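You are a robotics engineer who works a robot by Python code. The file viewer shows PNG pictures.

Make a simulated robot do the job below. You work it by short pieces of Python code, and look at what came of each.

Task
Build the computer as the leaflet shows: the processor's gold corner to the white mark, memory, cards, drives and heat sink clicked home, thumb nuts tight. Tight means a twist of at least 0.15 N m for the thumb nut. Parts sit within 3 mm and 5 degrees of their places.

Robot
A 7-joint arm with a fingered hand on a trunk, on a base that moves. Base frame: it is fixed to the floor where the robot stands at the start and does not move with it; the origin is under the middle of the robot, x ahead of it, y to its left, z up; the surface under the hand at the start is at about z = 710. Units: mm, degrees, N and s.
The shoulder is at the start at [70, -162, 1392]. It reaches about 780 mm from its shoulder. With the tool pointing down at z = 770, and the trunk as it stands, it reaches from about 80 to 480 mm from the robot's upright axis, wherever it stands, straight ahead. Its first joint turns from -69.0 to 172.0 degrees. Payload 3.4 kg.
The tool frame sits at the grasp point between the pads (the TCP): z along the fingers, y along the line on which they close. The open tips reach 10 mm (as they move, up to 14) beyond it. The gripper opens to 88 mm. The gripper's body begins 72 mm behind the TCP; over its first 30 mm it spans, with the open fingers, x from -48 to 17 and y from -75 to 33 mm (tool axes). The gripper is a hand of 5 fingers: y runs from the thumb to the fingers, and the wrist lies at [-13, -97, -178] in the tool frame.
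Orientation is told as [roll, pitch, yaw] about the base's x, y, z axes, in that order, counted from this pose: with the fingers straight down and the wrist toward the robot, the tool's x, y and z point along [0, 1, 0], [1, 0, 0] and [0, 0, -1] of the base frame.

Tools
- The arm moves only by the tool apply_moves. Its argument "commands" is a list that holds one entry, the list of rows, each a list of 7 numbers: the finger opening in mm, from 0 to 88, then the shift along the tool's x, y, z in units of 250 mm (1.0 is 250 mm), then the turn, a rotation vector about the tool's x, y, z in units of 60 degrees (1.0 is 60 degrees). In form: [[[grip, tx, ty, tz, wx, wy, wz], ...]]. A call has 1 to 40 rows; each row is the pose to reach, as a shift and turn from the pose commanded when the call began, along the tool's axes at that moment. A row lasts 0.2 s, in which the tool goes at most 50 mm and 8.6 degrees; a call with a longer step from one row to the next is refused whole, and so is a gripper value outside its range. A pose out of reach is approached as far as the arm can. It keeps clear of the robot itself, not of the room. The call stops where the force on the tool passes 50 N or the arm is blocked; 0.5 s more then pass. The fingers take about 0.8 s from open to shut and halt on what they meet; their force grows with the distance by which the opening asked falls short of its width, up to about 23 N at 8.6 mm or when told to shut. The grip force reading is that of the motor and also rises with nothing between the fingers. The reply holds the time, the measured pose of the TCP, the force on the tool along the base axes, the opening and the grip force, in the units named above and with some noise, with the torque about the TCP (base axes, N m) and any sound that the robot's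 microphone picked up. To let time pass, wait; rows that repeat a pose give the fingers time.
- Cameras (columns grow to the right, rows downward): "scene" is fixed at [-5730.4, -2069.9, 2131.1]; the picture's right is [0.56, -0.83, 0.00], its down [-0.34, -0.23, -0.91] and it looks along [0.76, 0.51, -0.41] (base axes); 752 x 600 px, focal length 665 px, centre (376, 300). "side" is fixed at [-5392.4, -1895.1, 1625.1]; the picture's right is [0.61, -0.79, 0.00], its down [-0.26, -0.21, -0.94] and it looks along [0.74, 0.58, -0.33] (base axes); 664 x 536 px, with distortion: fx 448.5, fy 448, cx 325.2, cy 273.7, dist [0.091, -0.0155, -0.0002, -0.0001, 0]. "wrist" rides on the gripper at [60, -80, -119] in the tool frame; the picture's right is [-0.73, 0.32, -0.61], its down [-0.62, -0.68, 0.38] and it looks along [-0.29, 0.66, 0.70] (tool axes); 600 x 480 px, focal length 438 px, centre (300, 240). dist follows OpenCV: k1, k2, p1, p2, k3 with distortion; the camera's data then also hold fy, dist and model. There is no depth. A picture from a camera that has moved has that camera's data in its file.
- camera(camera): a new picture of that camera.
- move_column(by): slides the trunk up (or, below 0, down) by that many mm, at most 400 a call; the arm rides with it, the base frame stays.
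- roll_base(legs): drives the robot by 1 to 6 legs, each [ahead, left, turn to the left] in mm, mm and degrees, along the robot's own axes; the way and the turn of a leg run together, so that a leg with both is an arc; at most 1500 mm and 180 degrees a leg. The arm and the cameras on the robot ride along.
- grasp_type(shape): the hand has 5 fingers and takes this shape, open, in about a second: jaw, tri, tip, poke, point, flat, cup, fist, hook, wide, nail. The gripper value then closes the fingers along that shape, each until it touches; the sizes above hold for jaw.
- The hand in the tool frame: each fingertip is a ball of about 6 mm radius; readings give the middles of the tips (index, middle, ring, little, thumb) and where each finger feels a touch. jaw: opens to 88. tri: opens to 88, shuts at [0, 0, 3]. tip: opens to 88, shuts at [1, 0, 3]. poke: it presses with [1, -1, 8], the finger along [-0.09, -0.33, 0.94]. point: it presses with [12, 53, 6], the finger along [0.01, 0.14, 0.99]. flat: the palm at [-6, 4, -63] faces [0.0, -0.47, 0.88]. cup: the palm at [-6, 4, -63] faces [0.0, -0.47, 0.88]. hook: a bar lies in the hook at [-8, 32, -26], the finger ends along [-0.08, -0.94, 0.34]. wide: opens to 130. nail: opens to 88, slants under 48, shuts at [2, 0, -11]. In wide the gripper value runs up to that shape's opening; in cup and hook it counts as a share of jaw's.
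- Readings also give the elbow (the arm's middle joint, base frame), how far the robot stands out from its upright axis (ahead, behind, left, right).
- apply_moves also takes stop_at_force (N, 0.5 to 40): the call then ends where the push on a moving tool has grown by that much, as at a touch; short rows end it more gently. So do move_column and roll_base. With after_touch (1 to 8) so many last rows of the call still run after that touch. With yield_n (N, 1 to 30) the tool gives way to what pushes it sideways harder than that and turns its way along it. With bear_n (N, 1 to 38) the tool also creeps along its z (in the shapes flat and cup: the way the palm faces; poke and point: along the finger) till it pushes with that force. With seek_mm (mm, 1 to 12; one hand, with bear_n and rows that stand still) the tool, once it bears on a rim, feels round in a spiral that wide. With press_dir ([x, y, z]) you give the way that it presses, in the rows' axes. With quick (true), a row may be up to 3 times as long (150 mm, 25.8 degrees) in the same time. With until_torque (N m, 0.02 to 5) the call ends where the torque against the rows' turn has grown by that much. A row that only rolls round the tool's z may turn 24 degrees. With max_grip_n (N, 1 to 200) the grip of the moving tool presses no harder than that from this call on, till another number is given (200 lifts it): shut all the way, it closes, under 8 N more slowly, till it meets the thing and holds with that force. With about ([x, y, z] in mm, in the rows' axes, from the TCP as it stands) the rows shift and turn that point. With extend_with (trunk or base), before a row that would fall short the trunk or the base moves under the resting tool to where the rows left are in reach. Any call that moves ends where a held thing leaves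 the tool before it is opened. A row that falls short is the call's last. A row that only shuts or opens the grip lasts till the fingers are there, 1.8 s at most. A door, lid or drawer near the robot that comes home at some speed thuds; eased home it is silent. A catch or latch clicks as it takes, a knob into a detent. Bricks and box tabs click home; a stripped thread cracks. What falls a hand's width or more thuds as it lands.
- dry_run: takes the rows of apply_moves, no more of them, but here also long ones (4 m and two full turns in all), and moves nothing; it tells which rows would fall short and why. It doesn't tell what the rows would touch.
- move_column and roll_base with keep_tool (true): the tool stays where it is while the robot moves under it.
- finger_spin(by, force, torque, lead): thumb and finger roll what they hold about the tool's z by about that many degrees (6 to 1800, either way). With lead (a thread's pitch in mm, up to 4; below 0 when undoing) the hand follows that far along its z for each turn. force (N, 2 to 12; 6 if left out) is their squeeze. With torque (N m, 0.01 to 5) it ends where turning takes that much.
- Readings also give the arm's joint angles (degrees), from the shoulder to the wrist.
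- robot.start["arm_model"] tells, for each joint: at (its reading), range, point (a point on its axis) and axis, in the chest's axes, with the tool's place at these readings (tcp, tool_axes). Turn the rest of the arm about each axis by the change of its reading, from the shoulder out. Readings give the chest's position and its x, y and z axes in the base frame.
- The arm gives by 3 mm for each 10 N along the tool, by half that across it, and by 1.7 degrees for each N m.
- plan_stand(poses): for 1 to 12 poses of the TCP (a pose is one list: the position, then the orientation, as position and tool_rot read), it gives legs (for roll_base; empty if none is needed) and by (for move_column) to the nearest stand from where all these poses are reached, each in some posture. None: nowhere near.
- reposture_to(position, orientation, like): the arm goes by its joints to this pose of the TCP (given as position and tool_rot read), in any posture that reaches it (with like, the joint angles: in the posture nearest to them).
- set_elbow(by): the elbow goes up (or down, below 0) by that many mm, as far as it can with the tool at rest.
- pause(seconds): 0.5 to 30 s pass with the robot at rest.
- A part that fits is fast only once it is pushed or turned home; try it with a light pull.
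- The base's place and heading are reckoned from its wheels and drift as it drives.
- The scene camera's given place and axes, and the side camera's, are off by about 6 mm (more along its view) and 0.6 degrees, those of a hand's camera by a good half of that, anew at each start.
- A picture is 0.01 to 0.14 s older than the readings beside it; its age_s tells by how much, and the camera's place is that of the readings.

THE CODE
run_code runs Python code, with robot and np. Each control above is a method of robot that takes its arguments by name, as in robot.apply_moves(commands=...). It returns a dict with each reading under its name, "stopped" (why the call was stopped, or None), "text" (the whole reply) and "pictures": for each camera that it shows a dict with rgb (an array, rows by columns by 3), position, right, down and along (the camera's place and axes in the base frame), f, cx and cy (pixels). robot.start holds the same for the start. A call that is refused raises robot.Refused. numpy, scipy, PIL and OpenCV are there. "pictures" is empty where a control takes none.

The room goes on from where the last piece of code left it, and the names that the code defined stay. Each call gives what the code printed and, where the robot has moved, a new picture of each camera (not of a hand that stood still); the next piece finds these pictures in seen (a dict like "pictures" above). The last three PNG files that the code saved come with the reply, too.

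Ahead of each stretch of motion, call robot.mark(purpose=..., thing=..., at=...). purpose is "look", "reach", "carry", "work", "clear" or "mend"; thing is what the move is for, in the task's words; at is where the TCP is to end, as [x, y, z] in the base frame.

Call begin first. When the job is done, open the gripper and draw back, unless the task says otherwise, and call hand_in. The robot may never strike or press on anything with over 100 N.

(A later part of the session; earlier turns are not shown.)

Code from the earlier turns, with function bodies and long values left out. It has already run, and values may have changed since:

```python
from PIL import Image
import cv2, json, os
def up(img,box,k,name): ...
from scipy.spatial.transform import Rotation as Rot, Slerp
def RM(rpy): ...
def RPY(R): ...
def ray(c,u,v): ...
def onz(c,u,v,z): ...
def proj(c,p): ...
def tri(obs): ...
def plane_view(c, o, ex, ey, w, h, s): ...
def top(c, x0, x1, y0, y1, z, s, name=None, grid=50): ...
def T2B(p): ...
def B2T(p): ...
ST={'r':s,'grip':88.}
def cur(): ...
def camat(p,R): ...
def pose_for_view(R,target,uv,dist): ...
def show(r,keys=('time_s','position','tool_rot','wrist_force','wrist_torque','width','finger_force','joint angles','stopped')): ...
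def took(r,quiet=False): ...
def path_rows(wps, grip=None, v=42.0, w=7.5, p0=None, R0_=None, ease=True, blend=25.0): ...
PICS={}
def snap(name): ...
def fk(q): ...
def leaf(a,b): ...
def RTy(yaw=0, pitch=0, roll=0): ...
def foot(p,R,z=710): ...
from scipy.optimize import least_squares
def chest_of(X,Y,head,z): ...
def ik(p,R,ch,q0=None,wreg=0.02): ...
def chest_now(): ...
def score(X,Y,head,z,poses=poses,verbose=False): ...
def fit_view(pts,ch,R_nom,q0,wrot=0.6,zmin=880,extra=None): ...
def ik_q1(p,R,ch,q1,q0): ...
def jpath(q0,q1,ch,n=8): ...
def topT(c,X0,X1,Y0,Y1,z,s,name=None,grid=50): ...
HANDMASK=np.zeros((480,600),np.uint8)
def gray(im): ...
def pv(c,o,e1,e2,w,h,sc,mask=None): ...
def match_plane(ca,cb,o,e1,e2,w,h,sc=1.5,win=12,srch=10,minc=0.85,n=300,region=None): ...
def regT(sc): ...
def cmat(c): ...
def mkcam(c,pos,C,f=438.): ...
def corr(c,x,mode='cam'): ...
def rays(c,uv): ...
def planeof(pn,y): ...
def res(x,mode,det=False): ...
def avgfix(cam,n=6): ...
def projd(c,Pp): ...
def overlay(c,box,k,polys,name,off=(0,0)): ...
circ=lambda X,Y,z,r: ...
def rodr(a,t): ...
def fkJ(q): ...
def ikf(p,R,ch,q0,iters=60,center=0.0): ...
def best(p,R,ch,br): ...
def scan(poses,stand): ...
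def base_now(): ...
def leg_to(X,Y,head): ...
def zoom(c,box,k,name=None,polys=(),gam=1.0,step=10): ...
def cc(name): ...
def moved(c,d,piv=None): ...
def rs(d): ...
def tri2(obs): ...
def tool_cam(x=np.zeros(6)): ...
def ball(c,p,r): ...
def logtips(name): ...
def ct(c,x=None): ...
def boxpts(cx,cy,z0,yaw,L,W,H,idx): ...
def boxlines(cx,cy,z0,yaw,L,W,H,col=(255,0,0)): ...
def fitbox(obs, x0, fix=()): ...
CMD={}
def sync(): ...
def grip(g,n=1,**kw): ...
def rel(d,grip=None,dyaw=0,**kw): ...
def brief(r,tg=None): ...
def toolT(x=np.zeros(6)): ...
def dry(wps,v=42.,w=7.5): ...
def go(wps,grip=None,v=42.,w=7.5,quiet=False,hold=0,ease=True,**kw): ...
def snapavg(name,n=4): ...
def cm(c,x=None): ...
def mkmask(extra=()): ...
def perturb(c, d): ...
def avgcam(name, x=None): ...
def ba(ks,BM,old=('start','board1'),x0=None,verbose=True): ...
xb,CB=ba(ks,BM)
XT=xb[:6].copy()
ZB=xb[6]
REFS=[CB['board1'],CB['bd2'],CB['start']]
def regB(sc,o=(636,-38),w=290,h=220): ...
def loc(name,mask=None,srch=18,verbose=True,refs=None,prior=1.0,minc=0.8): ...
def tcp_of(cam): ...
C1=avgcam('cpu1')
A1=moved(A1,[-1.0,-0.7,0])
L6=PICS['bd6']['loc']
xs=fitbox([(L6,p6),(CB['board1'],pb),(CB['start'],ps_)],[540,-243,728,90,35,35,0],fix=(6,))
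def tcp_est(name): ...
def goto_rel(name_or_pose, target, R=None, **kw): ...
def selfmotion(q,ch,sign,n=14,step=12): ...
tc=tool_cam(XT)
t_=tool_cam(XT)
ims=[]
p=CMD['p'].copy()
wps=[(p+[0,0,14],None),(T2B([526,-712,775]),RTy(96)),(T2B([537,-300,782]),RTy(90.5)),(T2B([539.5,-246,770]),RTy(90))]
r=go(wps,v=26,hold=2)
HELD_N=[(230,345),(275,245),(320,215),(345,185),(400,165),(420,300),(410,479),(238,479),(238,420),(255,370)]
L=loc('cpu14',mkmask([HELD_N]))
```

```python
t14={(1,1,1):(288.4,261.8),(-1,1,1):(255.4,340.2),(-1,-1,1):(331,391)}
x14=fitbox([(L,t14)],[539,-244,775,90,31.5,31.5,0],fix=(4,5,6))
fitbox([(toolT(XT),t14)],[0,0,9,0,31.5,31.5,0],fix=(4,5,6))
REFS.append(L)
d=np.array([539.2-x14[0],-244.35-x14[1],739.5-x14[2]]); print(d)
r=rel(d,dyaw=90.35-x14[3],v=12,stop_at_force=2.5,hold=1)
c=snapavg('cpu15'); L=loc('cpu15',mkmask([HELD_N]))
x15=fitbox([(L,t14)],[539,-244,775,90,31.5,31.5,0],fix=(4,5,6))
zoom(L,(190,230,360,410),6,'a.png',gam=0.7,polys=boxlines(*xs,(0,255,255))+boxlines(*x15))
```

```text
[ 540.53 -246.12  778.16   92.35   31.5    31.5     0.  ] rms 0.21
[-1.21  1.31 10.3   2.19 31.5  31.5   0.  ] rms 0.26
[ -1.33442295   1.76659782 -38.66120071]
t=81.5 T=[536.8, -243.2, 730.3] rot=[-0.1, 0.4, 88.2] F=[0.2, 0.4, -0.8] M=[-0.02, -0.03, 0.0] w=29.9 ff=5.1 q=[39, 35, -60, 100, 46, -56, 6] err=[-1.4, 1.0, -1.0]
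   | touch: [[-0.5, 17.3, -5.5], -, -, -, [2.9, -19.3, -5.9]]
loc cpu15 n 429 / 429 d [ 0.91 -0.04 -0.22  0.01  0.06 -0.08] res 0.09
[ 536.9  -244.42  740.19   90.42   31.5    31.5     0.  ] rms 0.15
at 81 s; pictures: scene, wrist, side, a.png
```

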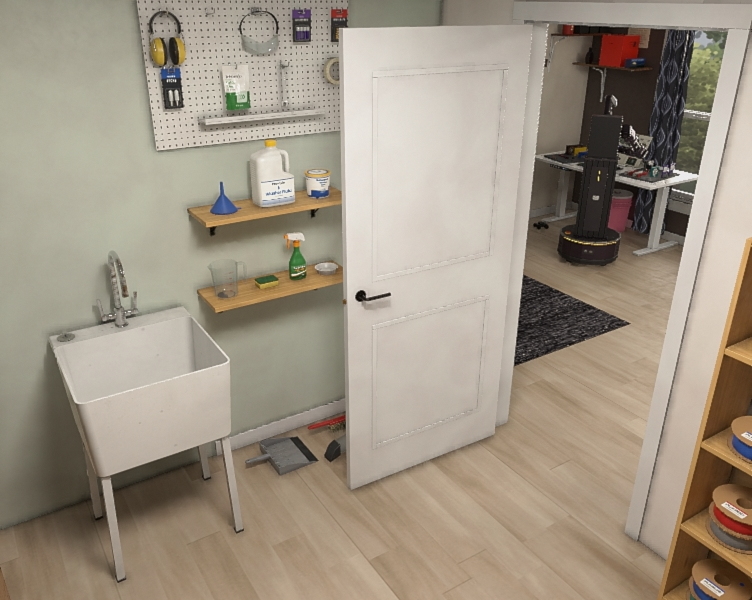

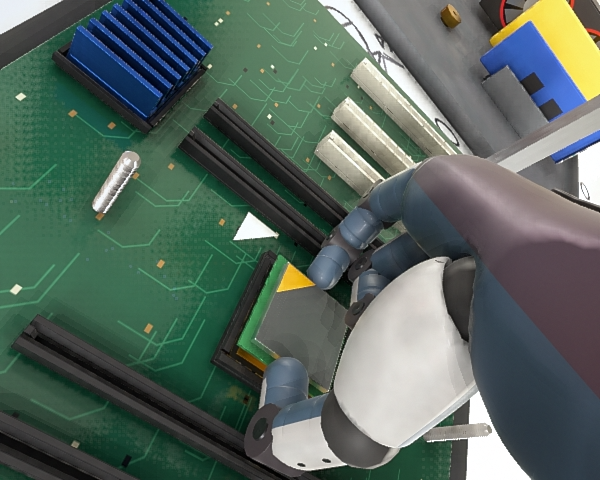

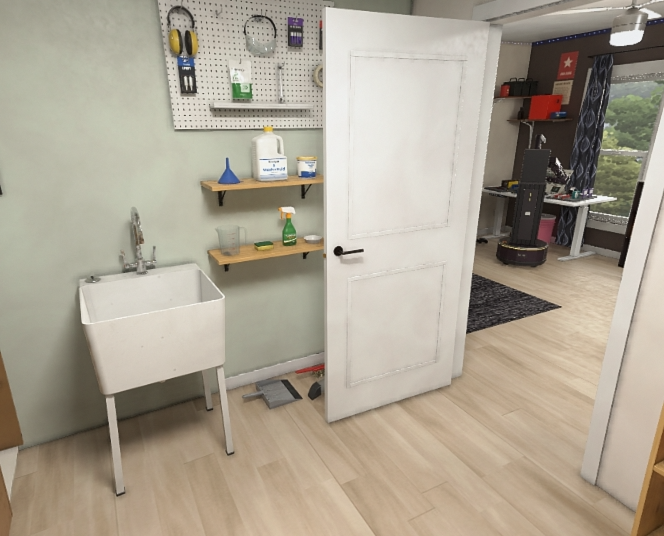

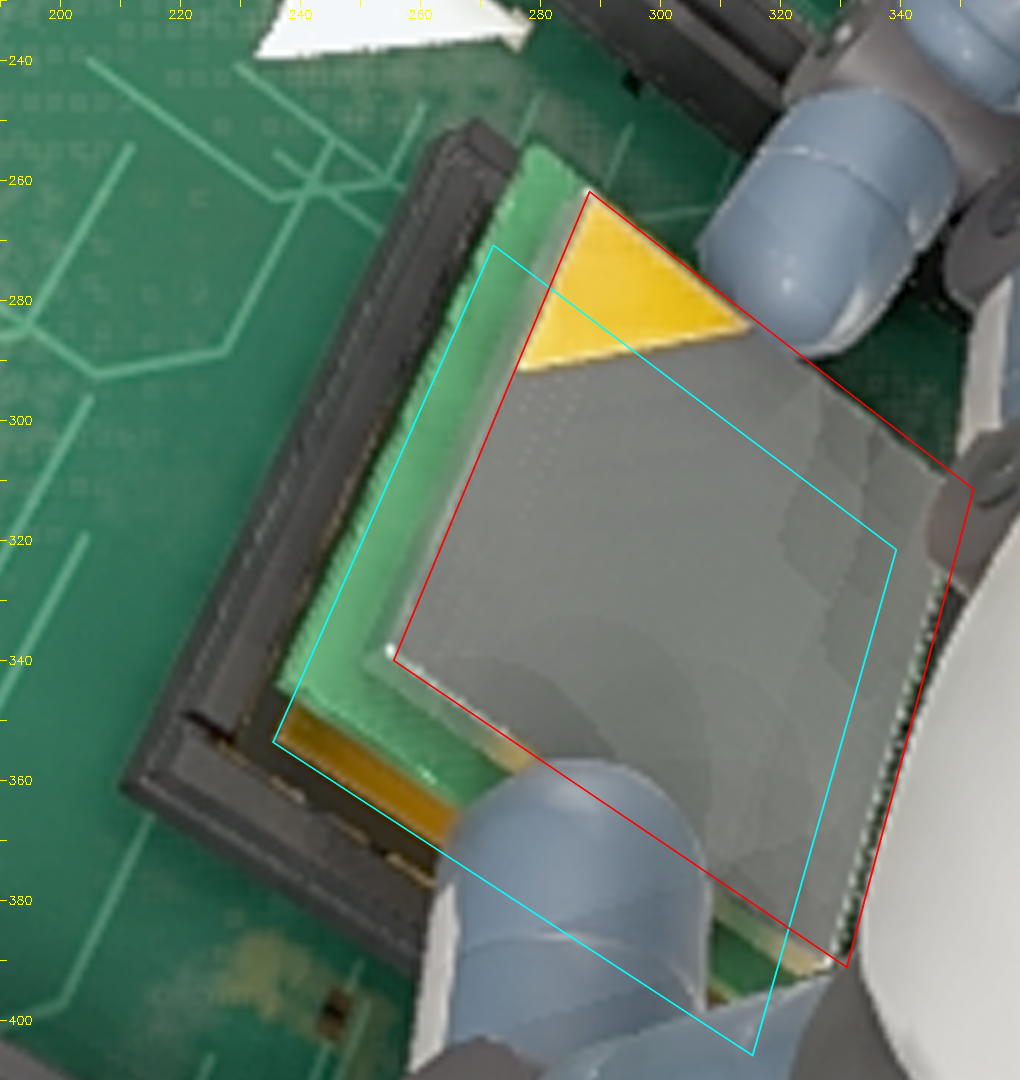

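```python
t15={(1,1,1):(287.8,261.8),(-1,1,1):(254.6,338.8),(-1,-1,1):(328.9,390.8)}
x15=fitbox([(L,t15)],[539,-244,775,90,31.5,31.5,0],fix=(4,5,6))
r=rel([539.2-x15[0],-244.35-x15[1],-2.5],v=4,stop_at_force=2,hold=1)
c=snapavg('cpu16'); L=loc('cpu16',mkmask([HELD_N]))
x16=fitbox([(L,t15)],[539,-244,775,90,31.5,31.5,0],fix=(4,5,6))
zoom(L,(190,230,360,410),6,'a.png',gam=0.7,polys=boxlines(*xs,(0,255,255))+boxlines(*x16))
```

```text
[ 537.01 -243.98  739.23   89.67   31.5    31.5     0.  ] rms 0.15
t=82.0 T=[540.7, -243.8, 728.4] rot=[-0.1, 0.5, 88.2] F=[0.0, 0.9, 0.7] M=[-0.02, 0.05, 0.01] w=30.1 ff=4.7 q=[38, 36, -60, 100, 46, -55, 6] err=[0.4, 0.8, -0.4]
   | touch: [[-0.3, 18.4, -6.4], -, -, -, [2.7, -19.4, -5.9]]
loc cpu16 n 413 / 413 d [-0.44 -0.59 -0.06  0.05  0.08 -0.03] res 0.09
[ 539.21 -244.74  737.38   89.63   31.5    31.5     0.  ] rms 0.16
at 82 s; pictures: scene, wrist, side, a.png
```

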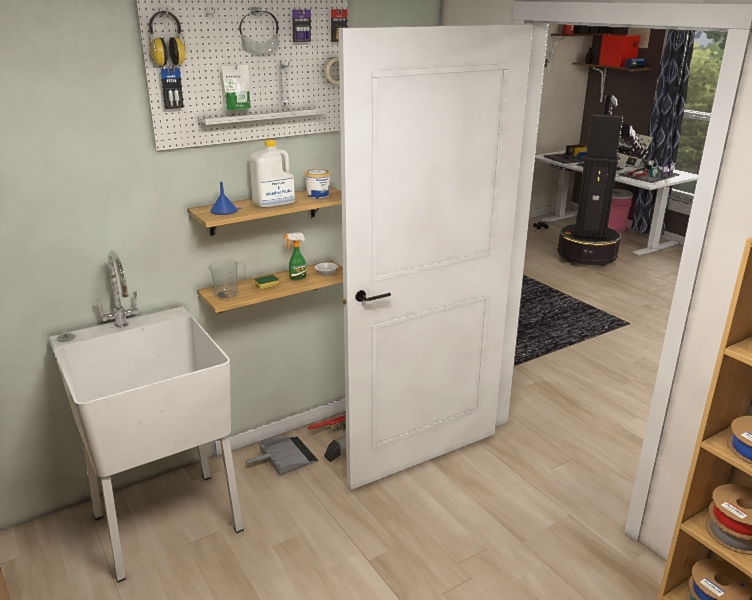

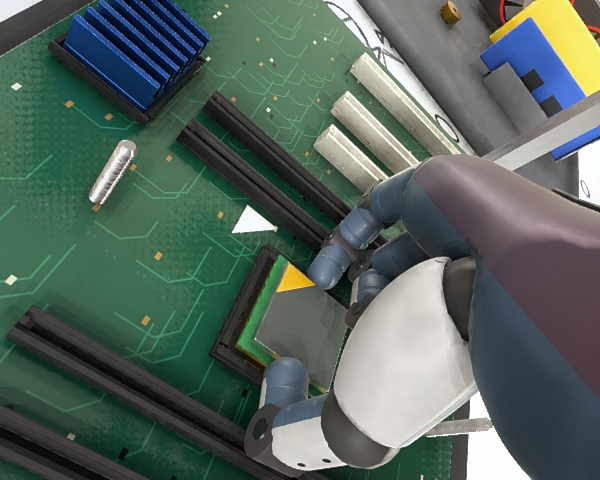

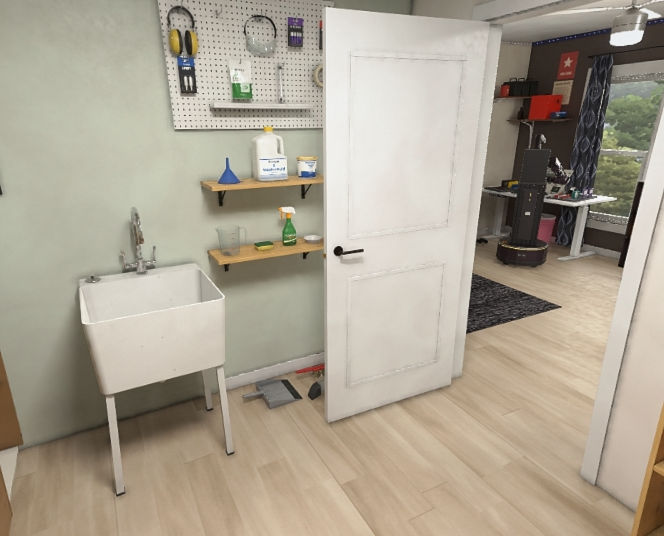

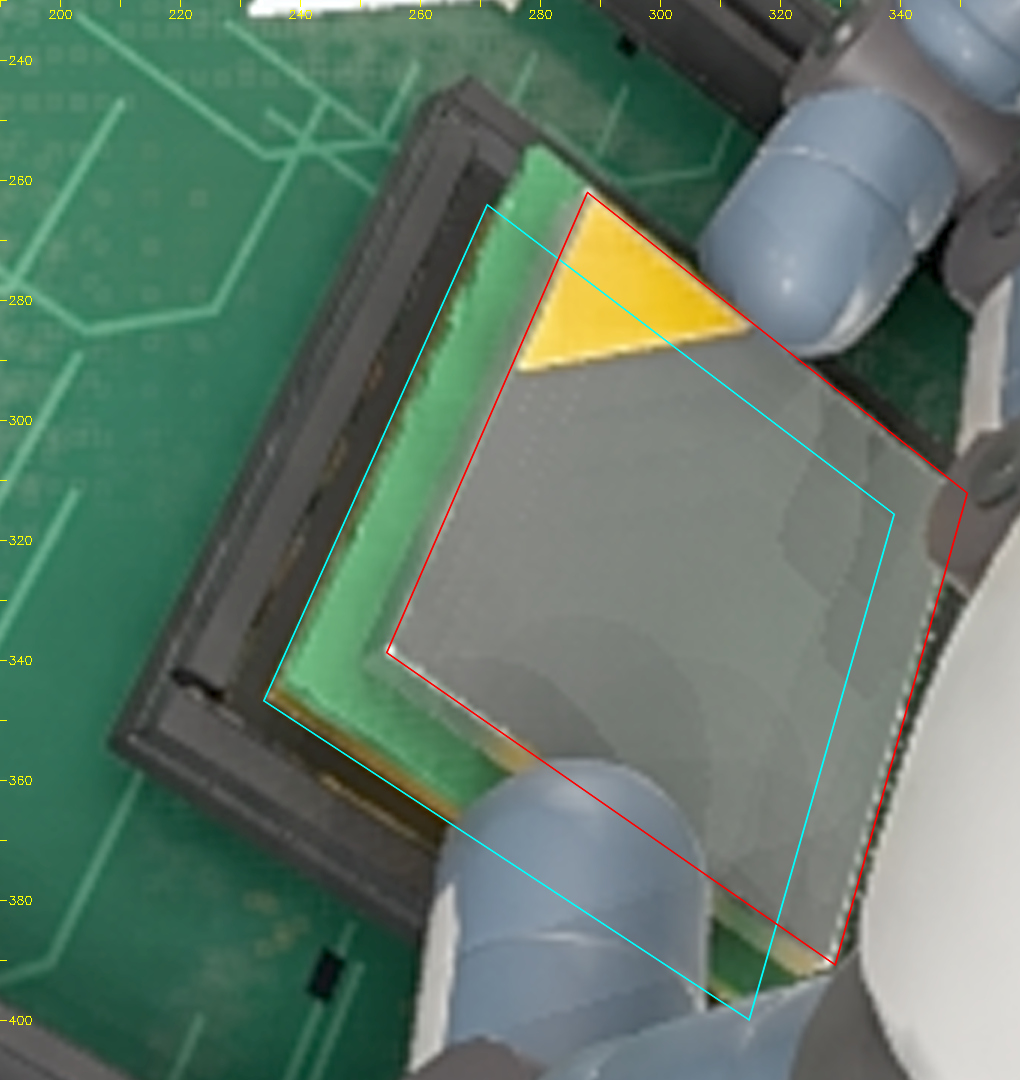

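```python
r=rel([0,0.3,-4],dyaw=0.5,v=1.0,stop_at_force=1.5)
c=snapavg('cpu17'); L=loc('cpu17',mkmask([HELD_N]))
x17=fitbox([(L,t15)],[539,-244,775,90,31.5,31.5,0],fix=(4,5,6))
zoom(L,(190,230,360,410),6,'a.png',gam=0.7,polys=boxlines(*xs,(0,255,255))+boxlines(*x17))
```

```text
t=83.1 T=[539.4, -244.8, 726.7] rot=[-0.2, 0.3, 88.1] F=[0.3, -0.6, 1.1] M=[0.04, 0.02, -0.03] w=30.3 ff=4.9 q=[38, 35, -60, 100, 46, -55, 6] err=[-0.9, -0.4, -0.0]
   | touch: [[-0.3, 17.9, -6.0], -, -, -, [2.9, -20.3, -6.4]]
   | stopped in row 3: the force on the tool changed by as much as was asked; the commanded pose now lies on the row's line, as far along as the tool got
loc cpu17 n 414 / 414 d [ 0.58 -0.01  0.25 -0.02  0.11 -0.02] res 0.09
[ 539.38 -244.39  736.83   89.63   31.5    31.5     0.  ] rms 0.16
at 83 s; pictures: scene, wrist, side, a.png
```

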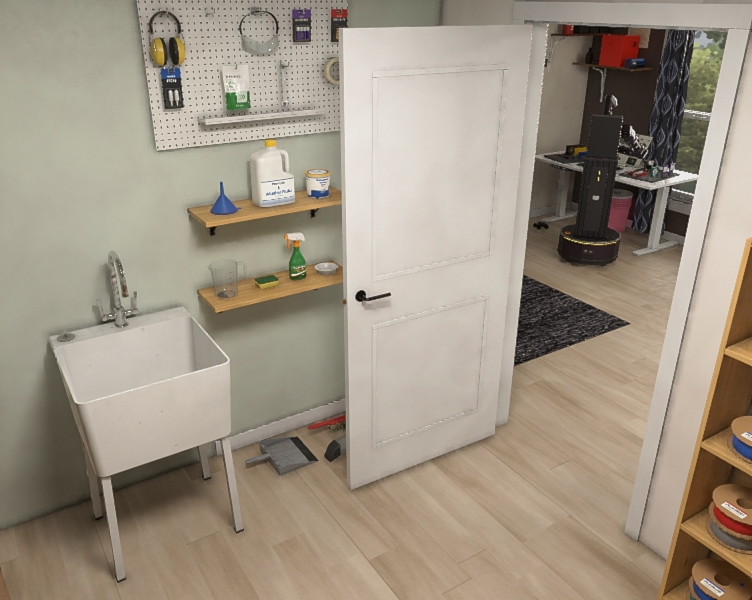

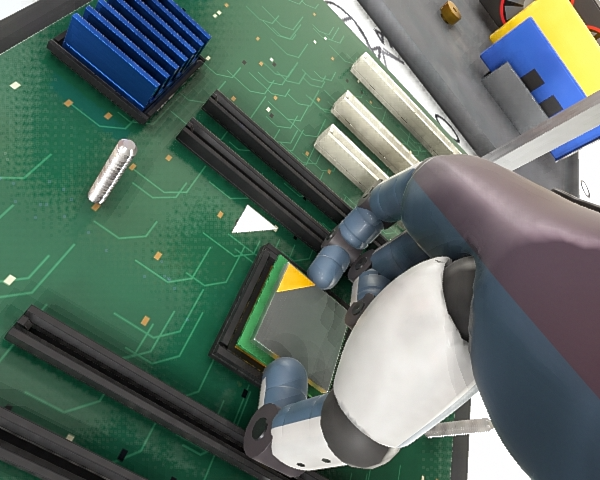

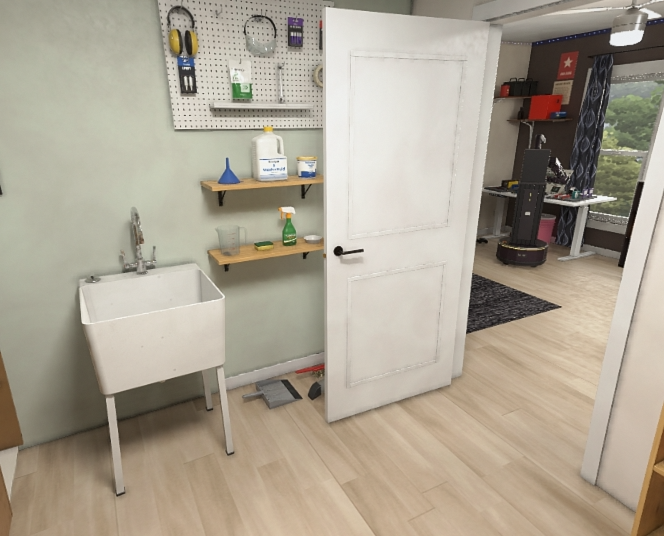

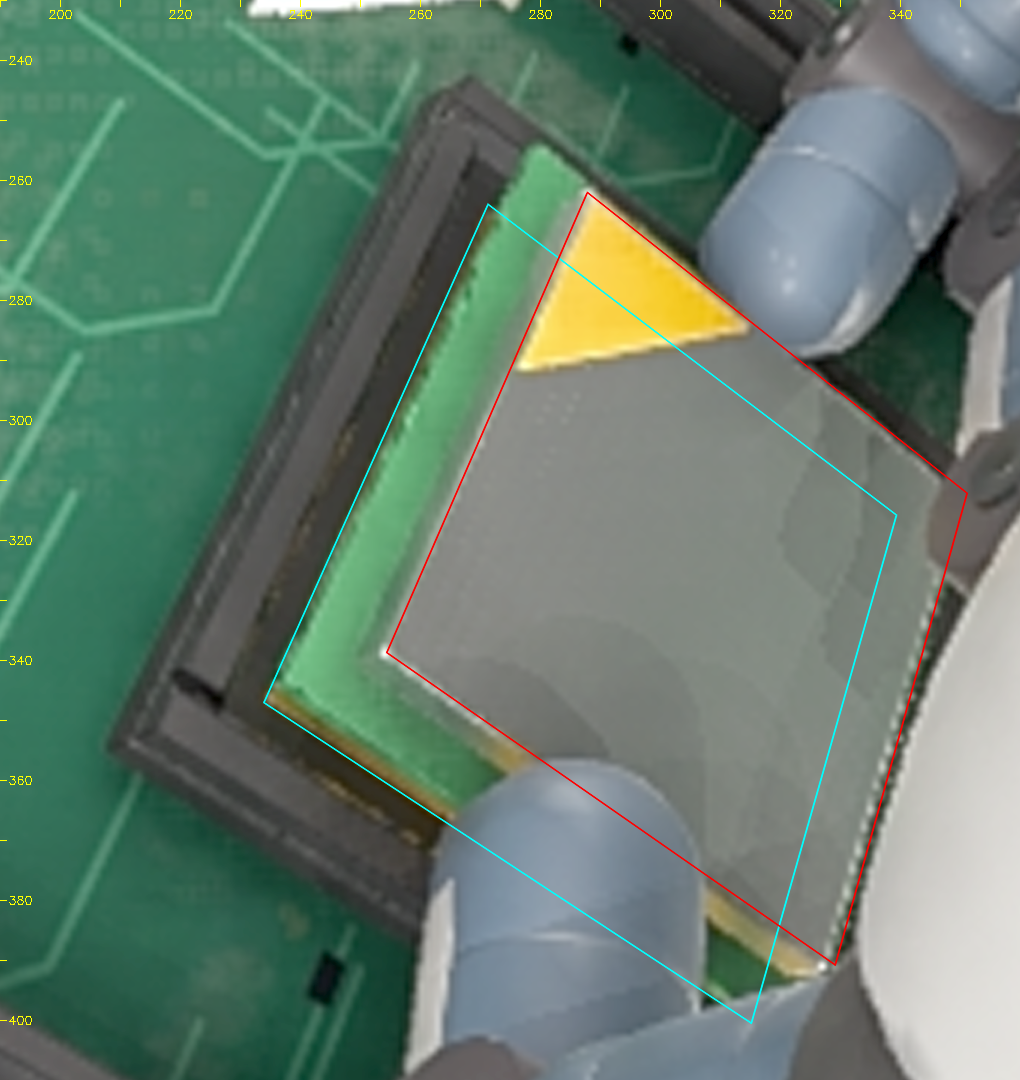

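```python
robot.mark(purpose='clear',thing='processor',at=(CMD['p']+[0,0,30]).tolist())
dz=-0.6/250
r=robot.apply_moves(commands=[[[34,0,0,dz,0,0,0],[38,0,0,dz,0,0,0],[42,0,0,dz,0,0,0],[46,0,0,dz,0,0,0]]]); took(r,True); brief(r); ST['grip']=46.; CMD['p']=CMD['p']+[0,0,0.6]
c=snapavg('cpu18'); L=loc('cpu18',mkmask([HELD_N]))
zoom(L,(190,230,360,410),6,'a.png',gam=0.7,polys=boxlines(539.2,-244.35,732.6,90.35,31.5,31.5,0))
```

```text
t=84.8 T=[540.0, -245.0, 728.9] rot=[-0.1, 0.5, 88.0] F=[0.1, -0.2, 0.4] M=[0.01, 0.04, -0.03] w=44.4 ff=0.1 q=[39, 36, -60, 100, 46, -55, 6]
   | mean force: [0.05, -0.19, 0.06]
loc cpu18 n 412 / 412 d [-0.54 -0.06 -0.38  0.03  0.07  0.06] res 0.08
at 85 s; pictures: scene, wrist, side, a.png
```

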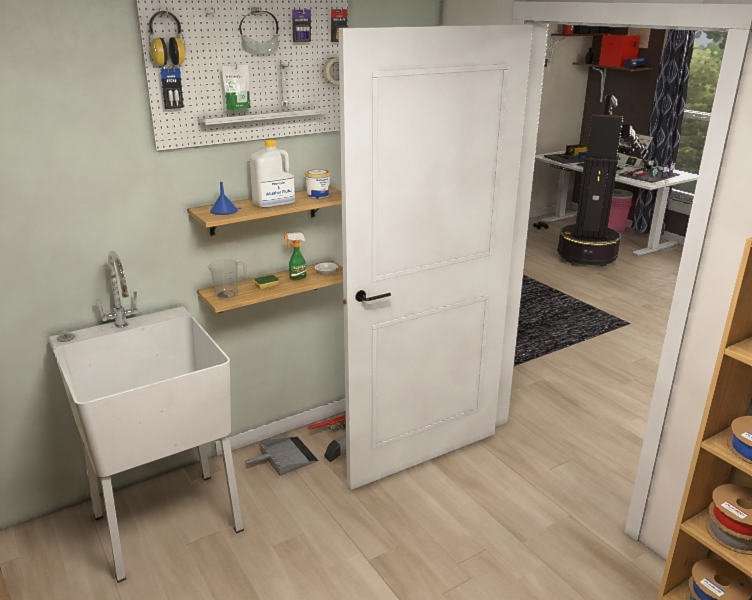

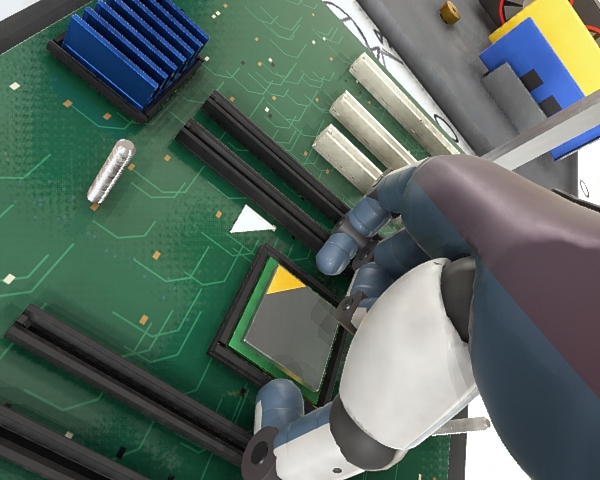

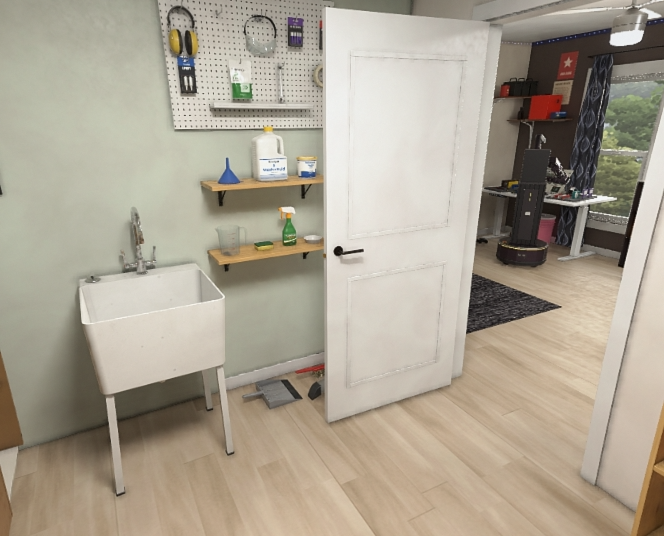

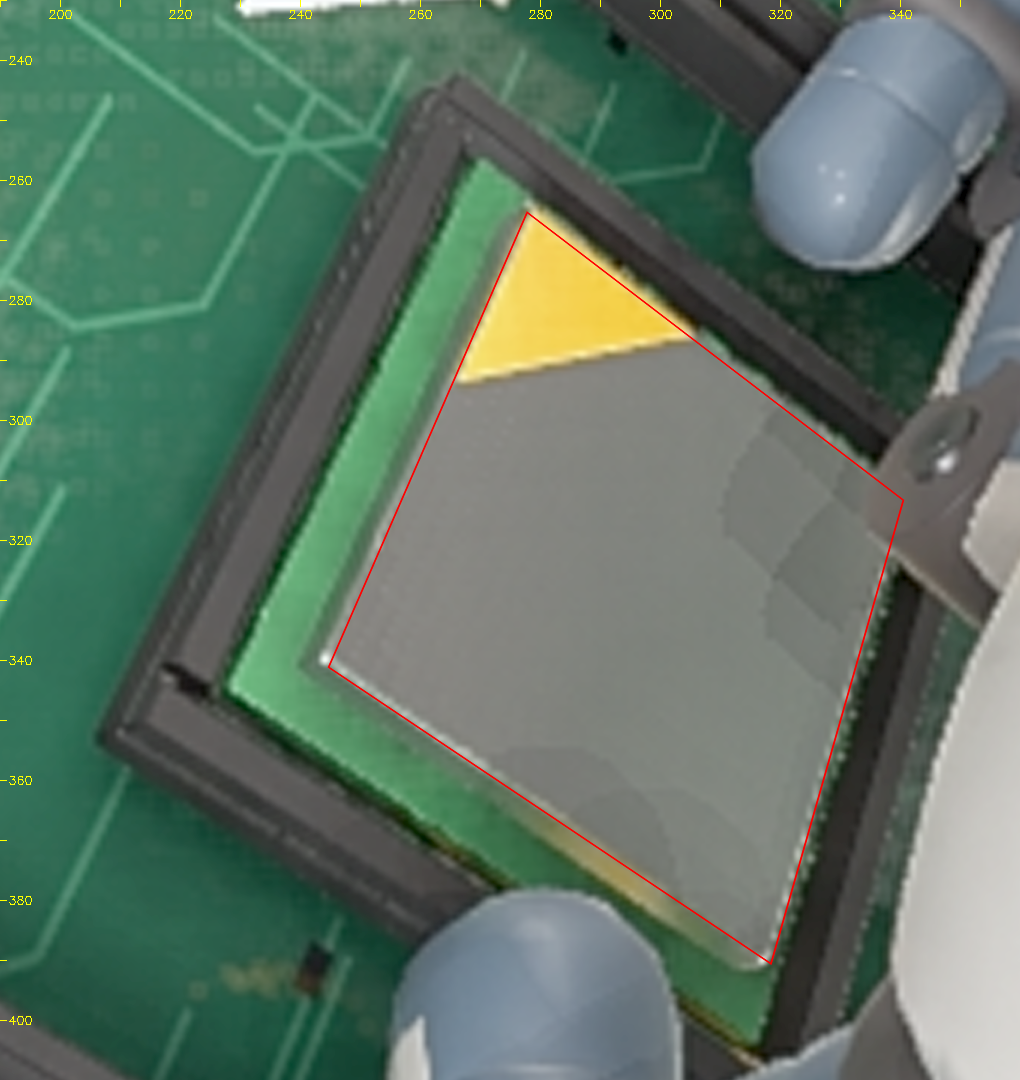

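```python
L18=L; L14=PICS['cpu14']['loc']; L16=PICS['cpu16']['loc']
zoom(L16,(165,80,265,180),10,'a.png',gam=0.4)
zoom(L16,(0,295,100,395),10,'b.png',gam=0.4)
zoom(L16,(80,130,150,220),10,'c.png',gam=0.8)
```

```text
at 85 s; pictures: a.png, b.png, c.png
```

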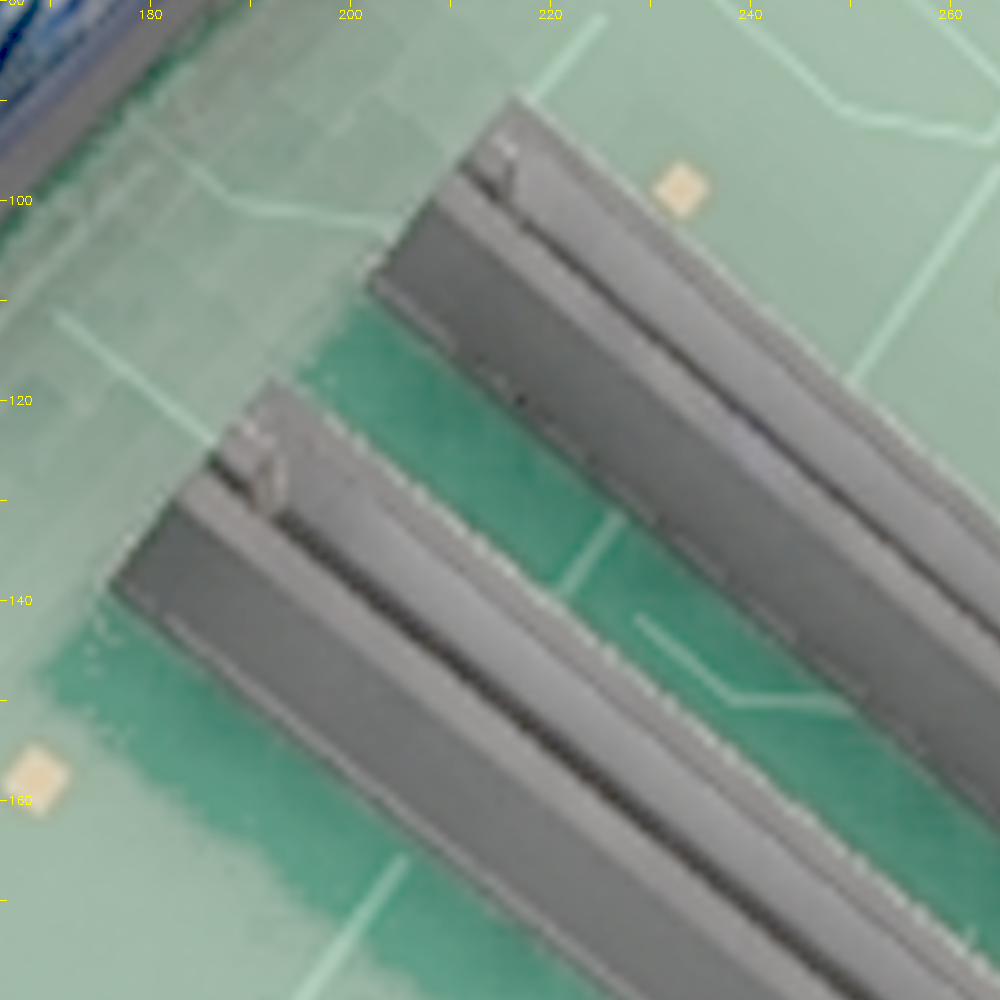

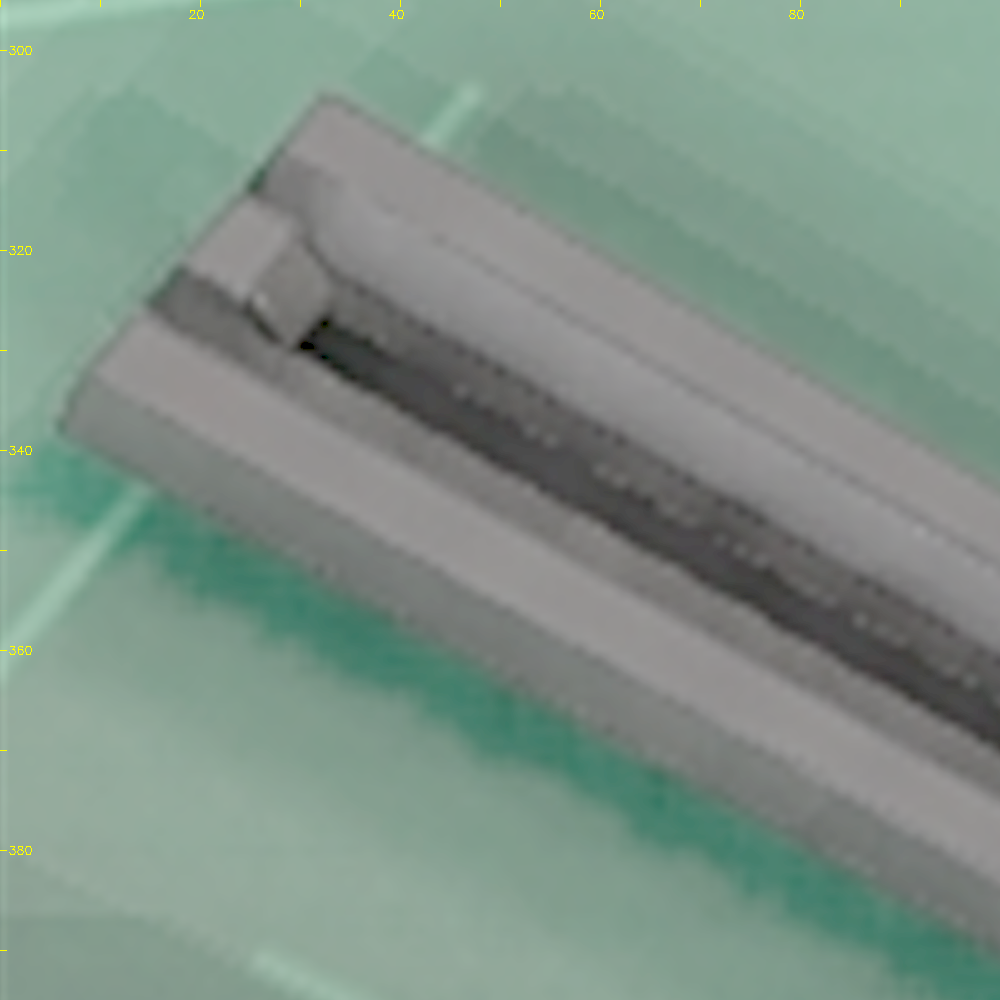

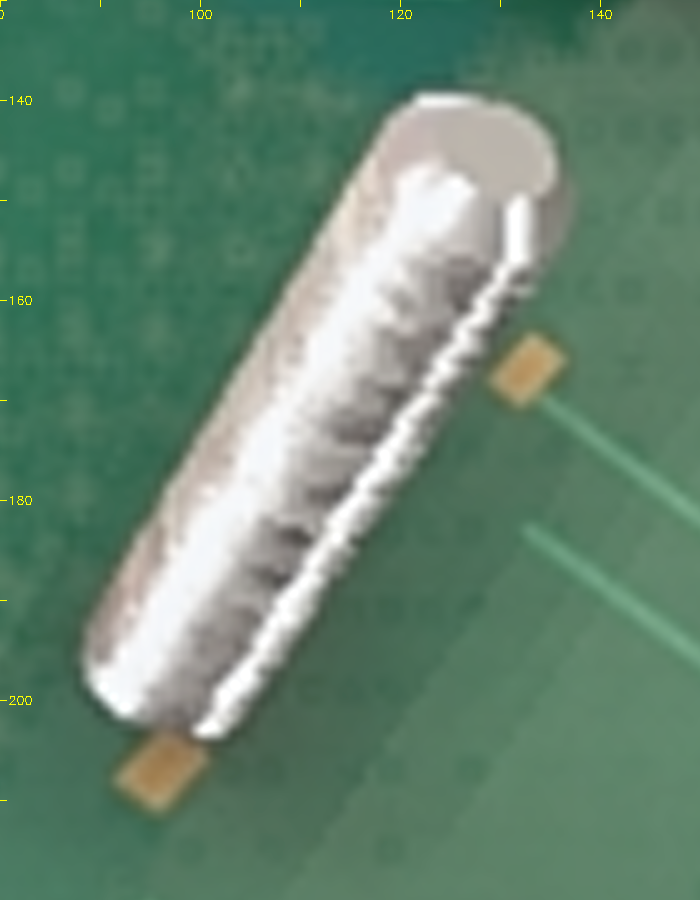

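```python
BY=0.35
SL=[]
for Y0,ob in((-181,{(-1,1,1):(216.5,89.5),(-1,-1,1):(208.3,99.3),(-1,-1,0):(201.2,108.5)}),(-202,{(-1,1,1):(192.3,117.3),(-1,-1,1):(182.6,129.3),(-1,-1,0):(175.5,138.7)}),(-287,{(-1,1,1):(32.5,304),(-1,-1,1):(9.5,332),(-1,-1,0):(5.5,338)})):
    SL.append(fitbox([(L16,ob)],[539,Y0,ZB,BY,140,8,7],fix=(2,3,4)))
def edgefit(cams,model,x0,sig,srch=(6,3,2),step=3.0,verbose=True,mask=None,thr=4):
    # model(x)-> list of (P,Q) base-frame segments (or dict per cam index); sig: prior sigmas
    x=np.array(x0,float); sig=np.array(sig,float); fr=np.where(sig>0)[0]
    imgs=[cv2.GaussianBlur((255*(c['rgb']/255.)**0.6).astype(np.float32),(0,0),0.7) for c in cams]
    for rg in srch:
        obs=[]
        for ci,(c,im) in enumerate(zip(cams,imgs)):
            mk=c.get('emask',mask)
            for si,(Pa,Pb) in enumerate(model(x,ci)):
                a,b=proj(c,Pa),proj(c,Pb); n=max(2,int(np.linalg.norm(b-a)/step)); ts=(np.arange(n)+0.5)/n
                uv=proj(c,Pa+(Pb-Pa)*ts[:,None]); dr=(b-a)/np.linalg.norm(b-a); nr=np.array([-dr[1],dr[0]])
                ok=(uv[:,0]>rg+2)&(uv[:,0]<597-rg)&(uv[:,1]>rg+2)&(uv[:,1]<477-rg)
                if mk is not None: ok&=mk[np.clip(uv[:,1].astype(int),0,479),np.clip(uv[:,0].astype(int),0,599)]>0
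                if ok.sum()<1: continue
                uv=uv[ok];ts=ts[ok]; off=np.arange(-rg-1,rg+1.01,0.25); pr=0
                for al in(-1,0,1):
                    G=(uv[:,None]+off[None,:,None]*nr+al*dr).astype(np.float32); pr=pr+cv2.remap(im,G[...,0],G[...,1],cv2.INTER_CUBIC)/3
                g=np.linalg.norm(pr[:,4:]-pr[:,:-4],axis=2); of=off[2:-2]; j=(g*np.exp(-0.5*(of/(rg*1.2))**2)).argmax(1)
                for k in range(len(uv)):
                    jj=j[k]
                    while 0<jj<len(of)-1 and max(g[k,jj-1],g[k,jj+1])>g[k,jj]: jj+=1 if g[k,jj+1]>g[k,jj-1] else -1
                    if 0<jj<len(of)-1 and g[k,jj]>thr: obs.append((ci,si,ts[k],uv[k]+of[jj]*nr,nr))
        ci_=np.array([o[0] for o in obs]);si_=np.array([o[1] for o in obs]);t_=np.array([o[2] for o in obs]);q_=np.array([o[3] for o in obs]);n_=np.array([o[4] for o in obs])
        def f(y):
            xx=x.copy();xx[fr]=y; out=np.zeros(len(obs))
            for ci,c in enumerate(cams):
                m=ci_==ci
                if not m.any(): continue
                S_=np.array(model(xx,ci)); Pp=S_[si_[m],0]+(S_[si_[m],1]-S_[si_[m],0])*t_[m,None]; out[m]=((proj(c,Pp)-q_[m])*n_[m]).sum(1)
            return np.r_[out/0.5,(y-np.array(x0)[fr])/sig[fr]]
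        o=least_squares(f,x[fr],loss='cauchy'); x[fr]=o.x
    if verbose: print('edgefit',x.round(2),'n',len(obs),'med',(np.median(np.abs(o.fun[:len(obs)]))*0.5).round(2))
    return x
def segs(model,x,ci=0,col=(255,0,0)): return [([a,b],col) for a,b in model(x,ci)]
SLY=[SL[0][1],SL[1][1],SL[2][1],SL[2][1]-(SL[0][1]-SL[1][1])]; print(SLY)
pol=[]
for Y in SLY: pol+=boxlines(539,Y,ZB,BY,140,8.2,7)
zoom(L6,(20,130,380,480),3,'a.png',gam=0.5,polys=pol)
b0=onz(L16,96,196,ZB); print('stud base',B2T(b0))
for z in(750,752,754,756): print(z,proj(L16,[b0[0],b0[1],z]))
```

```text
[ 538.85 -180.81  725.59    0.35  140.      7.63    5.97] rms 0.03
[ 538.93 -201.9   725.59    0.35  140.      7.8     6.08] rms 0.14
[ 539.4  -286.28  725.59    0.35  140.      7.78    6.17] rms 0.2
[np.float64(-180.81274565427475), np.float64(-201.89925855702202), np.float64(-286.2823684377919), np.float64(-307.36888134053913)]
stud base [ 462.65841001 -244.7937766   725.58501838]
750 [122.68509744 153.57934323]
752 [125.22815713 149.53670248]
754 [127.8349136  145.39280451]
756 [130.50779033 141.14379673]
at 85 s; pictures: a.png
```

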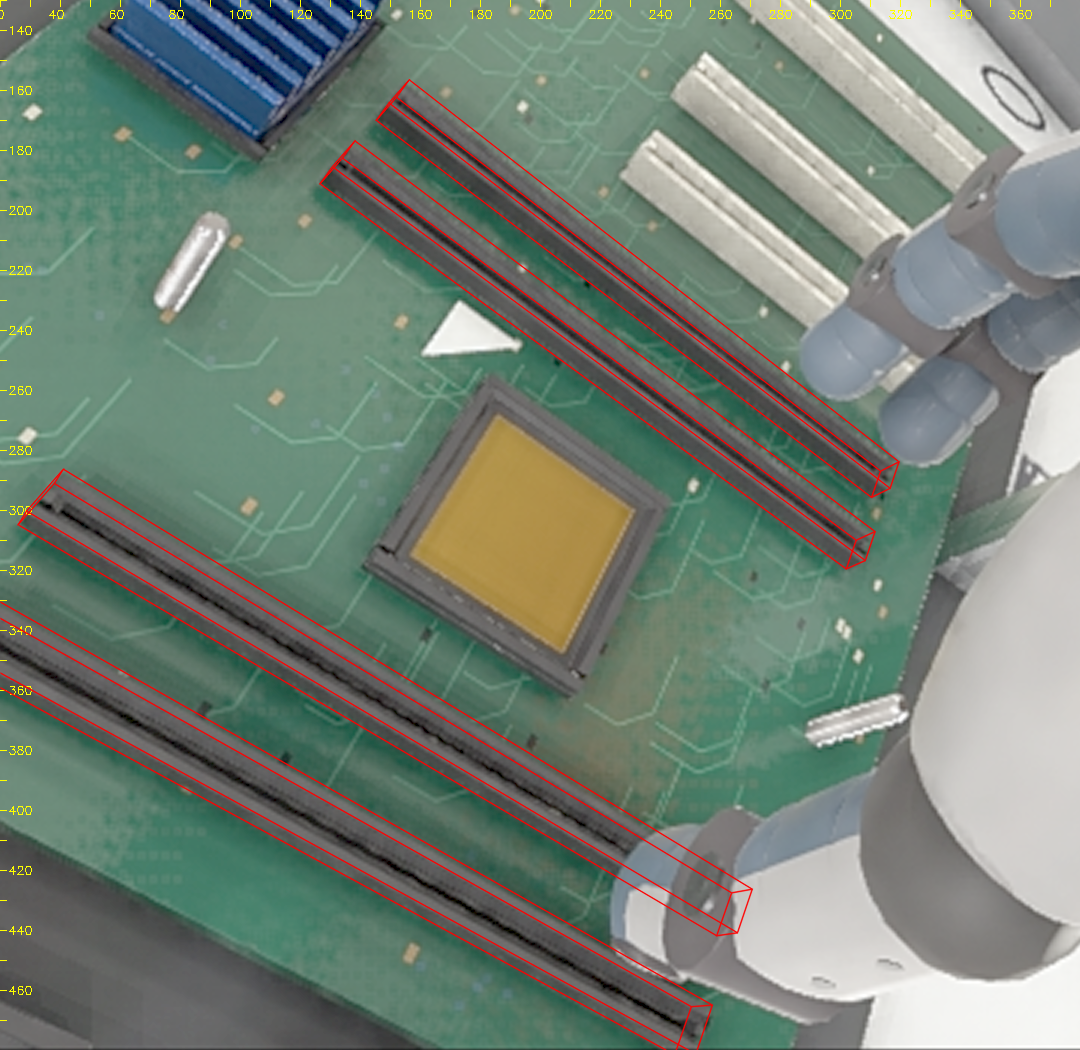

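```python
def slotmodel(x,ci):
    Xc,Yc,yw,a,b,Ln,W,H=x; out=[]
    for off in(b,a,-a,-b):
        cx=Xc-off*np.sin(np.radians(yw)); cy=Yc+off
        Pq=boxpts(cx,cy,ZB,yw,Ln,W,H,[(-1,1,1),(1,1,1),(-1,-1,0),(1,-1,0),(1,-1,1),(-1,-1,1)])
        out+=[(Pq[0],Pq[1]),(Pq[2],Pq[3]),(Pq[1],Pq[4])]
        if ci>0: out+=[(Pq[0],Pq[5])]
    return out
cams=[dict(CB['board1']),dict(L6),dict(L14),dict(L16)]
for c in cams: c['emask']=c.get('mask',HANDMASK)
xsl=edgefit(cams,slotmodel,[539,-244.1,0.35,42.2,63.3,139.5,7.8,6],[2,2,1,1,1,2,1,1],srch=(3,2,2))
def stickmodel_world(x,ci):
    cx,cy,zt,yw,Ln,W,Hh=x
    Pq=boxpts(cx,cy,zt-Hh,yw,Ln,W,Hh,[(-1,1,1),(1,1,1),(1,-1,1),(-1,-1,1),(-1,-1,0),(1,-1,0)])
    return Pq
mA={0:{(1,1,1):(75.3,162.5),(1,-1,1):(84,163.3),(-1,-1,1):(89.7,307),(-1,1,1):(80.5,308.5)},1:{(1,1,1):(124,166.4),(1,-1,1):(131.7,166.8),(-1,-1,1):(140,303.8),(-1,1,1):(131.7,305)},2:{(1,1,1):(167.3,170.3),(1,-1,1):(174.5,170.6),(-1,-1,1):(185,300.5),(-1,1,1):(177.5,301.5)},3:{(1,1,1):(207.2,173.3),(1,-1,1):(213,173.5),(-1,-1,1):(225.3,296.8),(-1,1,1):(218.8,297.8)}}
mC={0:{(-1,1,1):(312,95),(-1,-1,0):(286.5,124)},1:{(-1,1,1):(294.5,125.3),(-1,-1,0):(265.5,155)},2:{(-1,1,1):(271,160.3),(-1,-1,0):(240,191.5)},3:{(-1,1,1):(242.3,205.6),(-1,-1,0):(209,237.5)}}
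MEM=[fitbox([(A1,mA[i]),(C1,mC[i])],[535,-520-41*i,719,5.5,133,7,28]) for i in range(4)]
```

```text
edgefit [ 538.68 -244.36    0.26   42.14   63.16  139.3     7.89    5.97] n 1602 med 0.25
[ 536.22 -522.21  721.39    5.59  133.57    7.27   27.97] rms 0.49
[ 540.34 -563.94  721.2     5.47  133.44    7.23   28.68] rms 0.25
[ 543.87 -605.52  721.61    5.53  133.18    7.4    28.87] rms 0.22
[ 548.09 -647.21  721.24    5.47  132.92    6.86   29.75] rms 0.23
at 85 s; pictures: none, as the robot has not moved
```

```python
SLOT=[np.array([xsl[0]-o*np.sin(np.radians(xsl[2])),xsl[1]+o]) for o in(xsl[4],xsl[3],-xsl[3],-xsl[4])]; BY=xsl[2]; print(SLOT)
p=CMD['p'].copy(); m=MEM[3]
robot.mark(purpose='reach',thing='memory stick (red)',at=T2B([m[0],m[1],748]).tolist())
go([(p+[0,0,30],None,48),(T2B([541,-300,790]),RTy(90),60),(T2B([m[0],m[1]+30,800]),RTy(95),60),(T2B([m[0],m[1],790]),RTy(95.5),60)],hold=1)
r=took(robot.grasp_type(shape='tri'),True); ST['grip']=88.
r=go([(T2B([m[0],m[1],768]),RTy(95.5),26)],v=8,hold=2)
c=snapavg('m3a'); Cm=avgcam('m3a')
def stick_pose(x):
    cx,cy,zt,yw,ro,pi_=x
    R=Rot.from_euler('ZYX',[yw,pi_,ro],degrees=True).as_matrix(); return np.array([cx,cy,zt]),R
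MD=dict(L=133.3,W=7.2,H=28.7)
def stick_edges(x,ci=0):
    o,R=stick_pose(x); L_,W,H=MD['L']/2,MD['W']/2,MD['H']
    f=lambda *p:T2B(o+R@np.array(p,float))
    return [(f(-L_,W,0),f(L_,W,0)),(f(-L_,-W,-H),f(L_,-W,-H)),(f(-L_,W,0),f(-L_,-W,0)),(f(-L_,-W,0),f(-L_,-W,-H)),(f(L_,W,0),f(L_,-W,0)),(f(L_,-W,0),f(L_,-W,-H))]
xm=[m[0],m[1],750.2,5.5,0,0]
zoom(Cm,(60,130,400,420),3,'a.png',gam=0.7,polys=segs(stick_edges,xm,col=(0,255,255)))
```

```text
[array([ 538.39449801, -181.19826661]), array([ 538.48824347, -202.21803839]), array([ 538.86409606, -286.49236875]), array([ 538.95784151, -307.51214053])]
t=88.2 T=[546.0, -649.2, 790.9] rot=[-0.1, 0.1, 95.1] F=[0.4, 0.1, 0.4] M=[0.0, 0.0, -0.01] w=59.7 ff=0.1 q=[44, 111, -95, 120, 143, -25, -98] err=[-2.1, -2.0, 0.9]
t=90.8 T=[545.5, -648.2, 770.1] rot=[-0.1, 0.1, 95.1] F=[-0.3, 1.0, -0.1] M=[0.0, 0.0, -0.05] w=28.7 ff=3.8 q=[45, 107, -99, 118, 144, -22, -101] err=[-2.6, -1.0, 2.1]
   | mean force: [0.06, 0.21, -0.43]
at 91 s; pictures: scene, wrist, side, a.png
```

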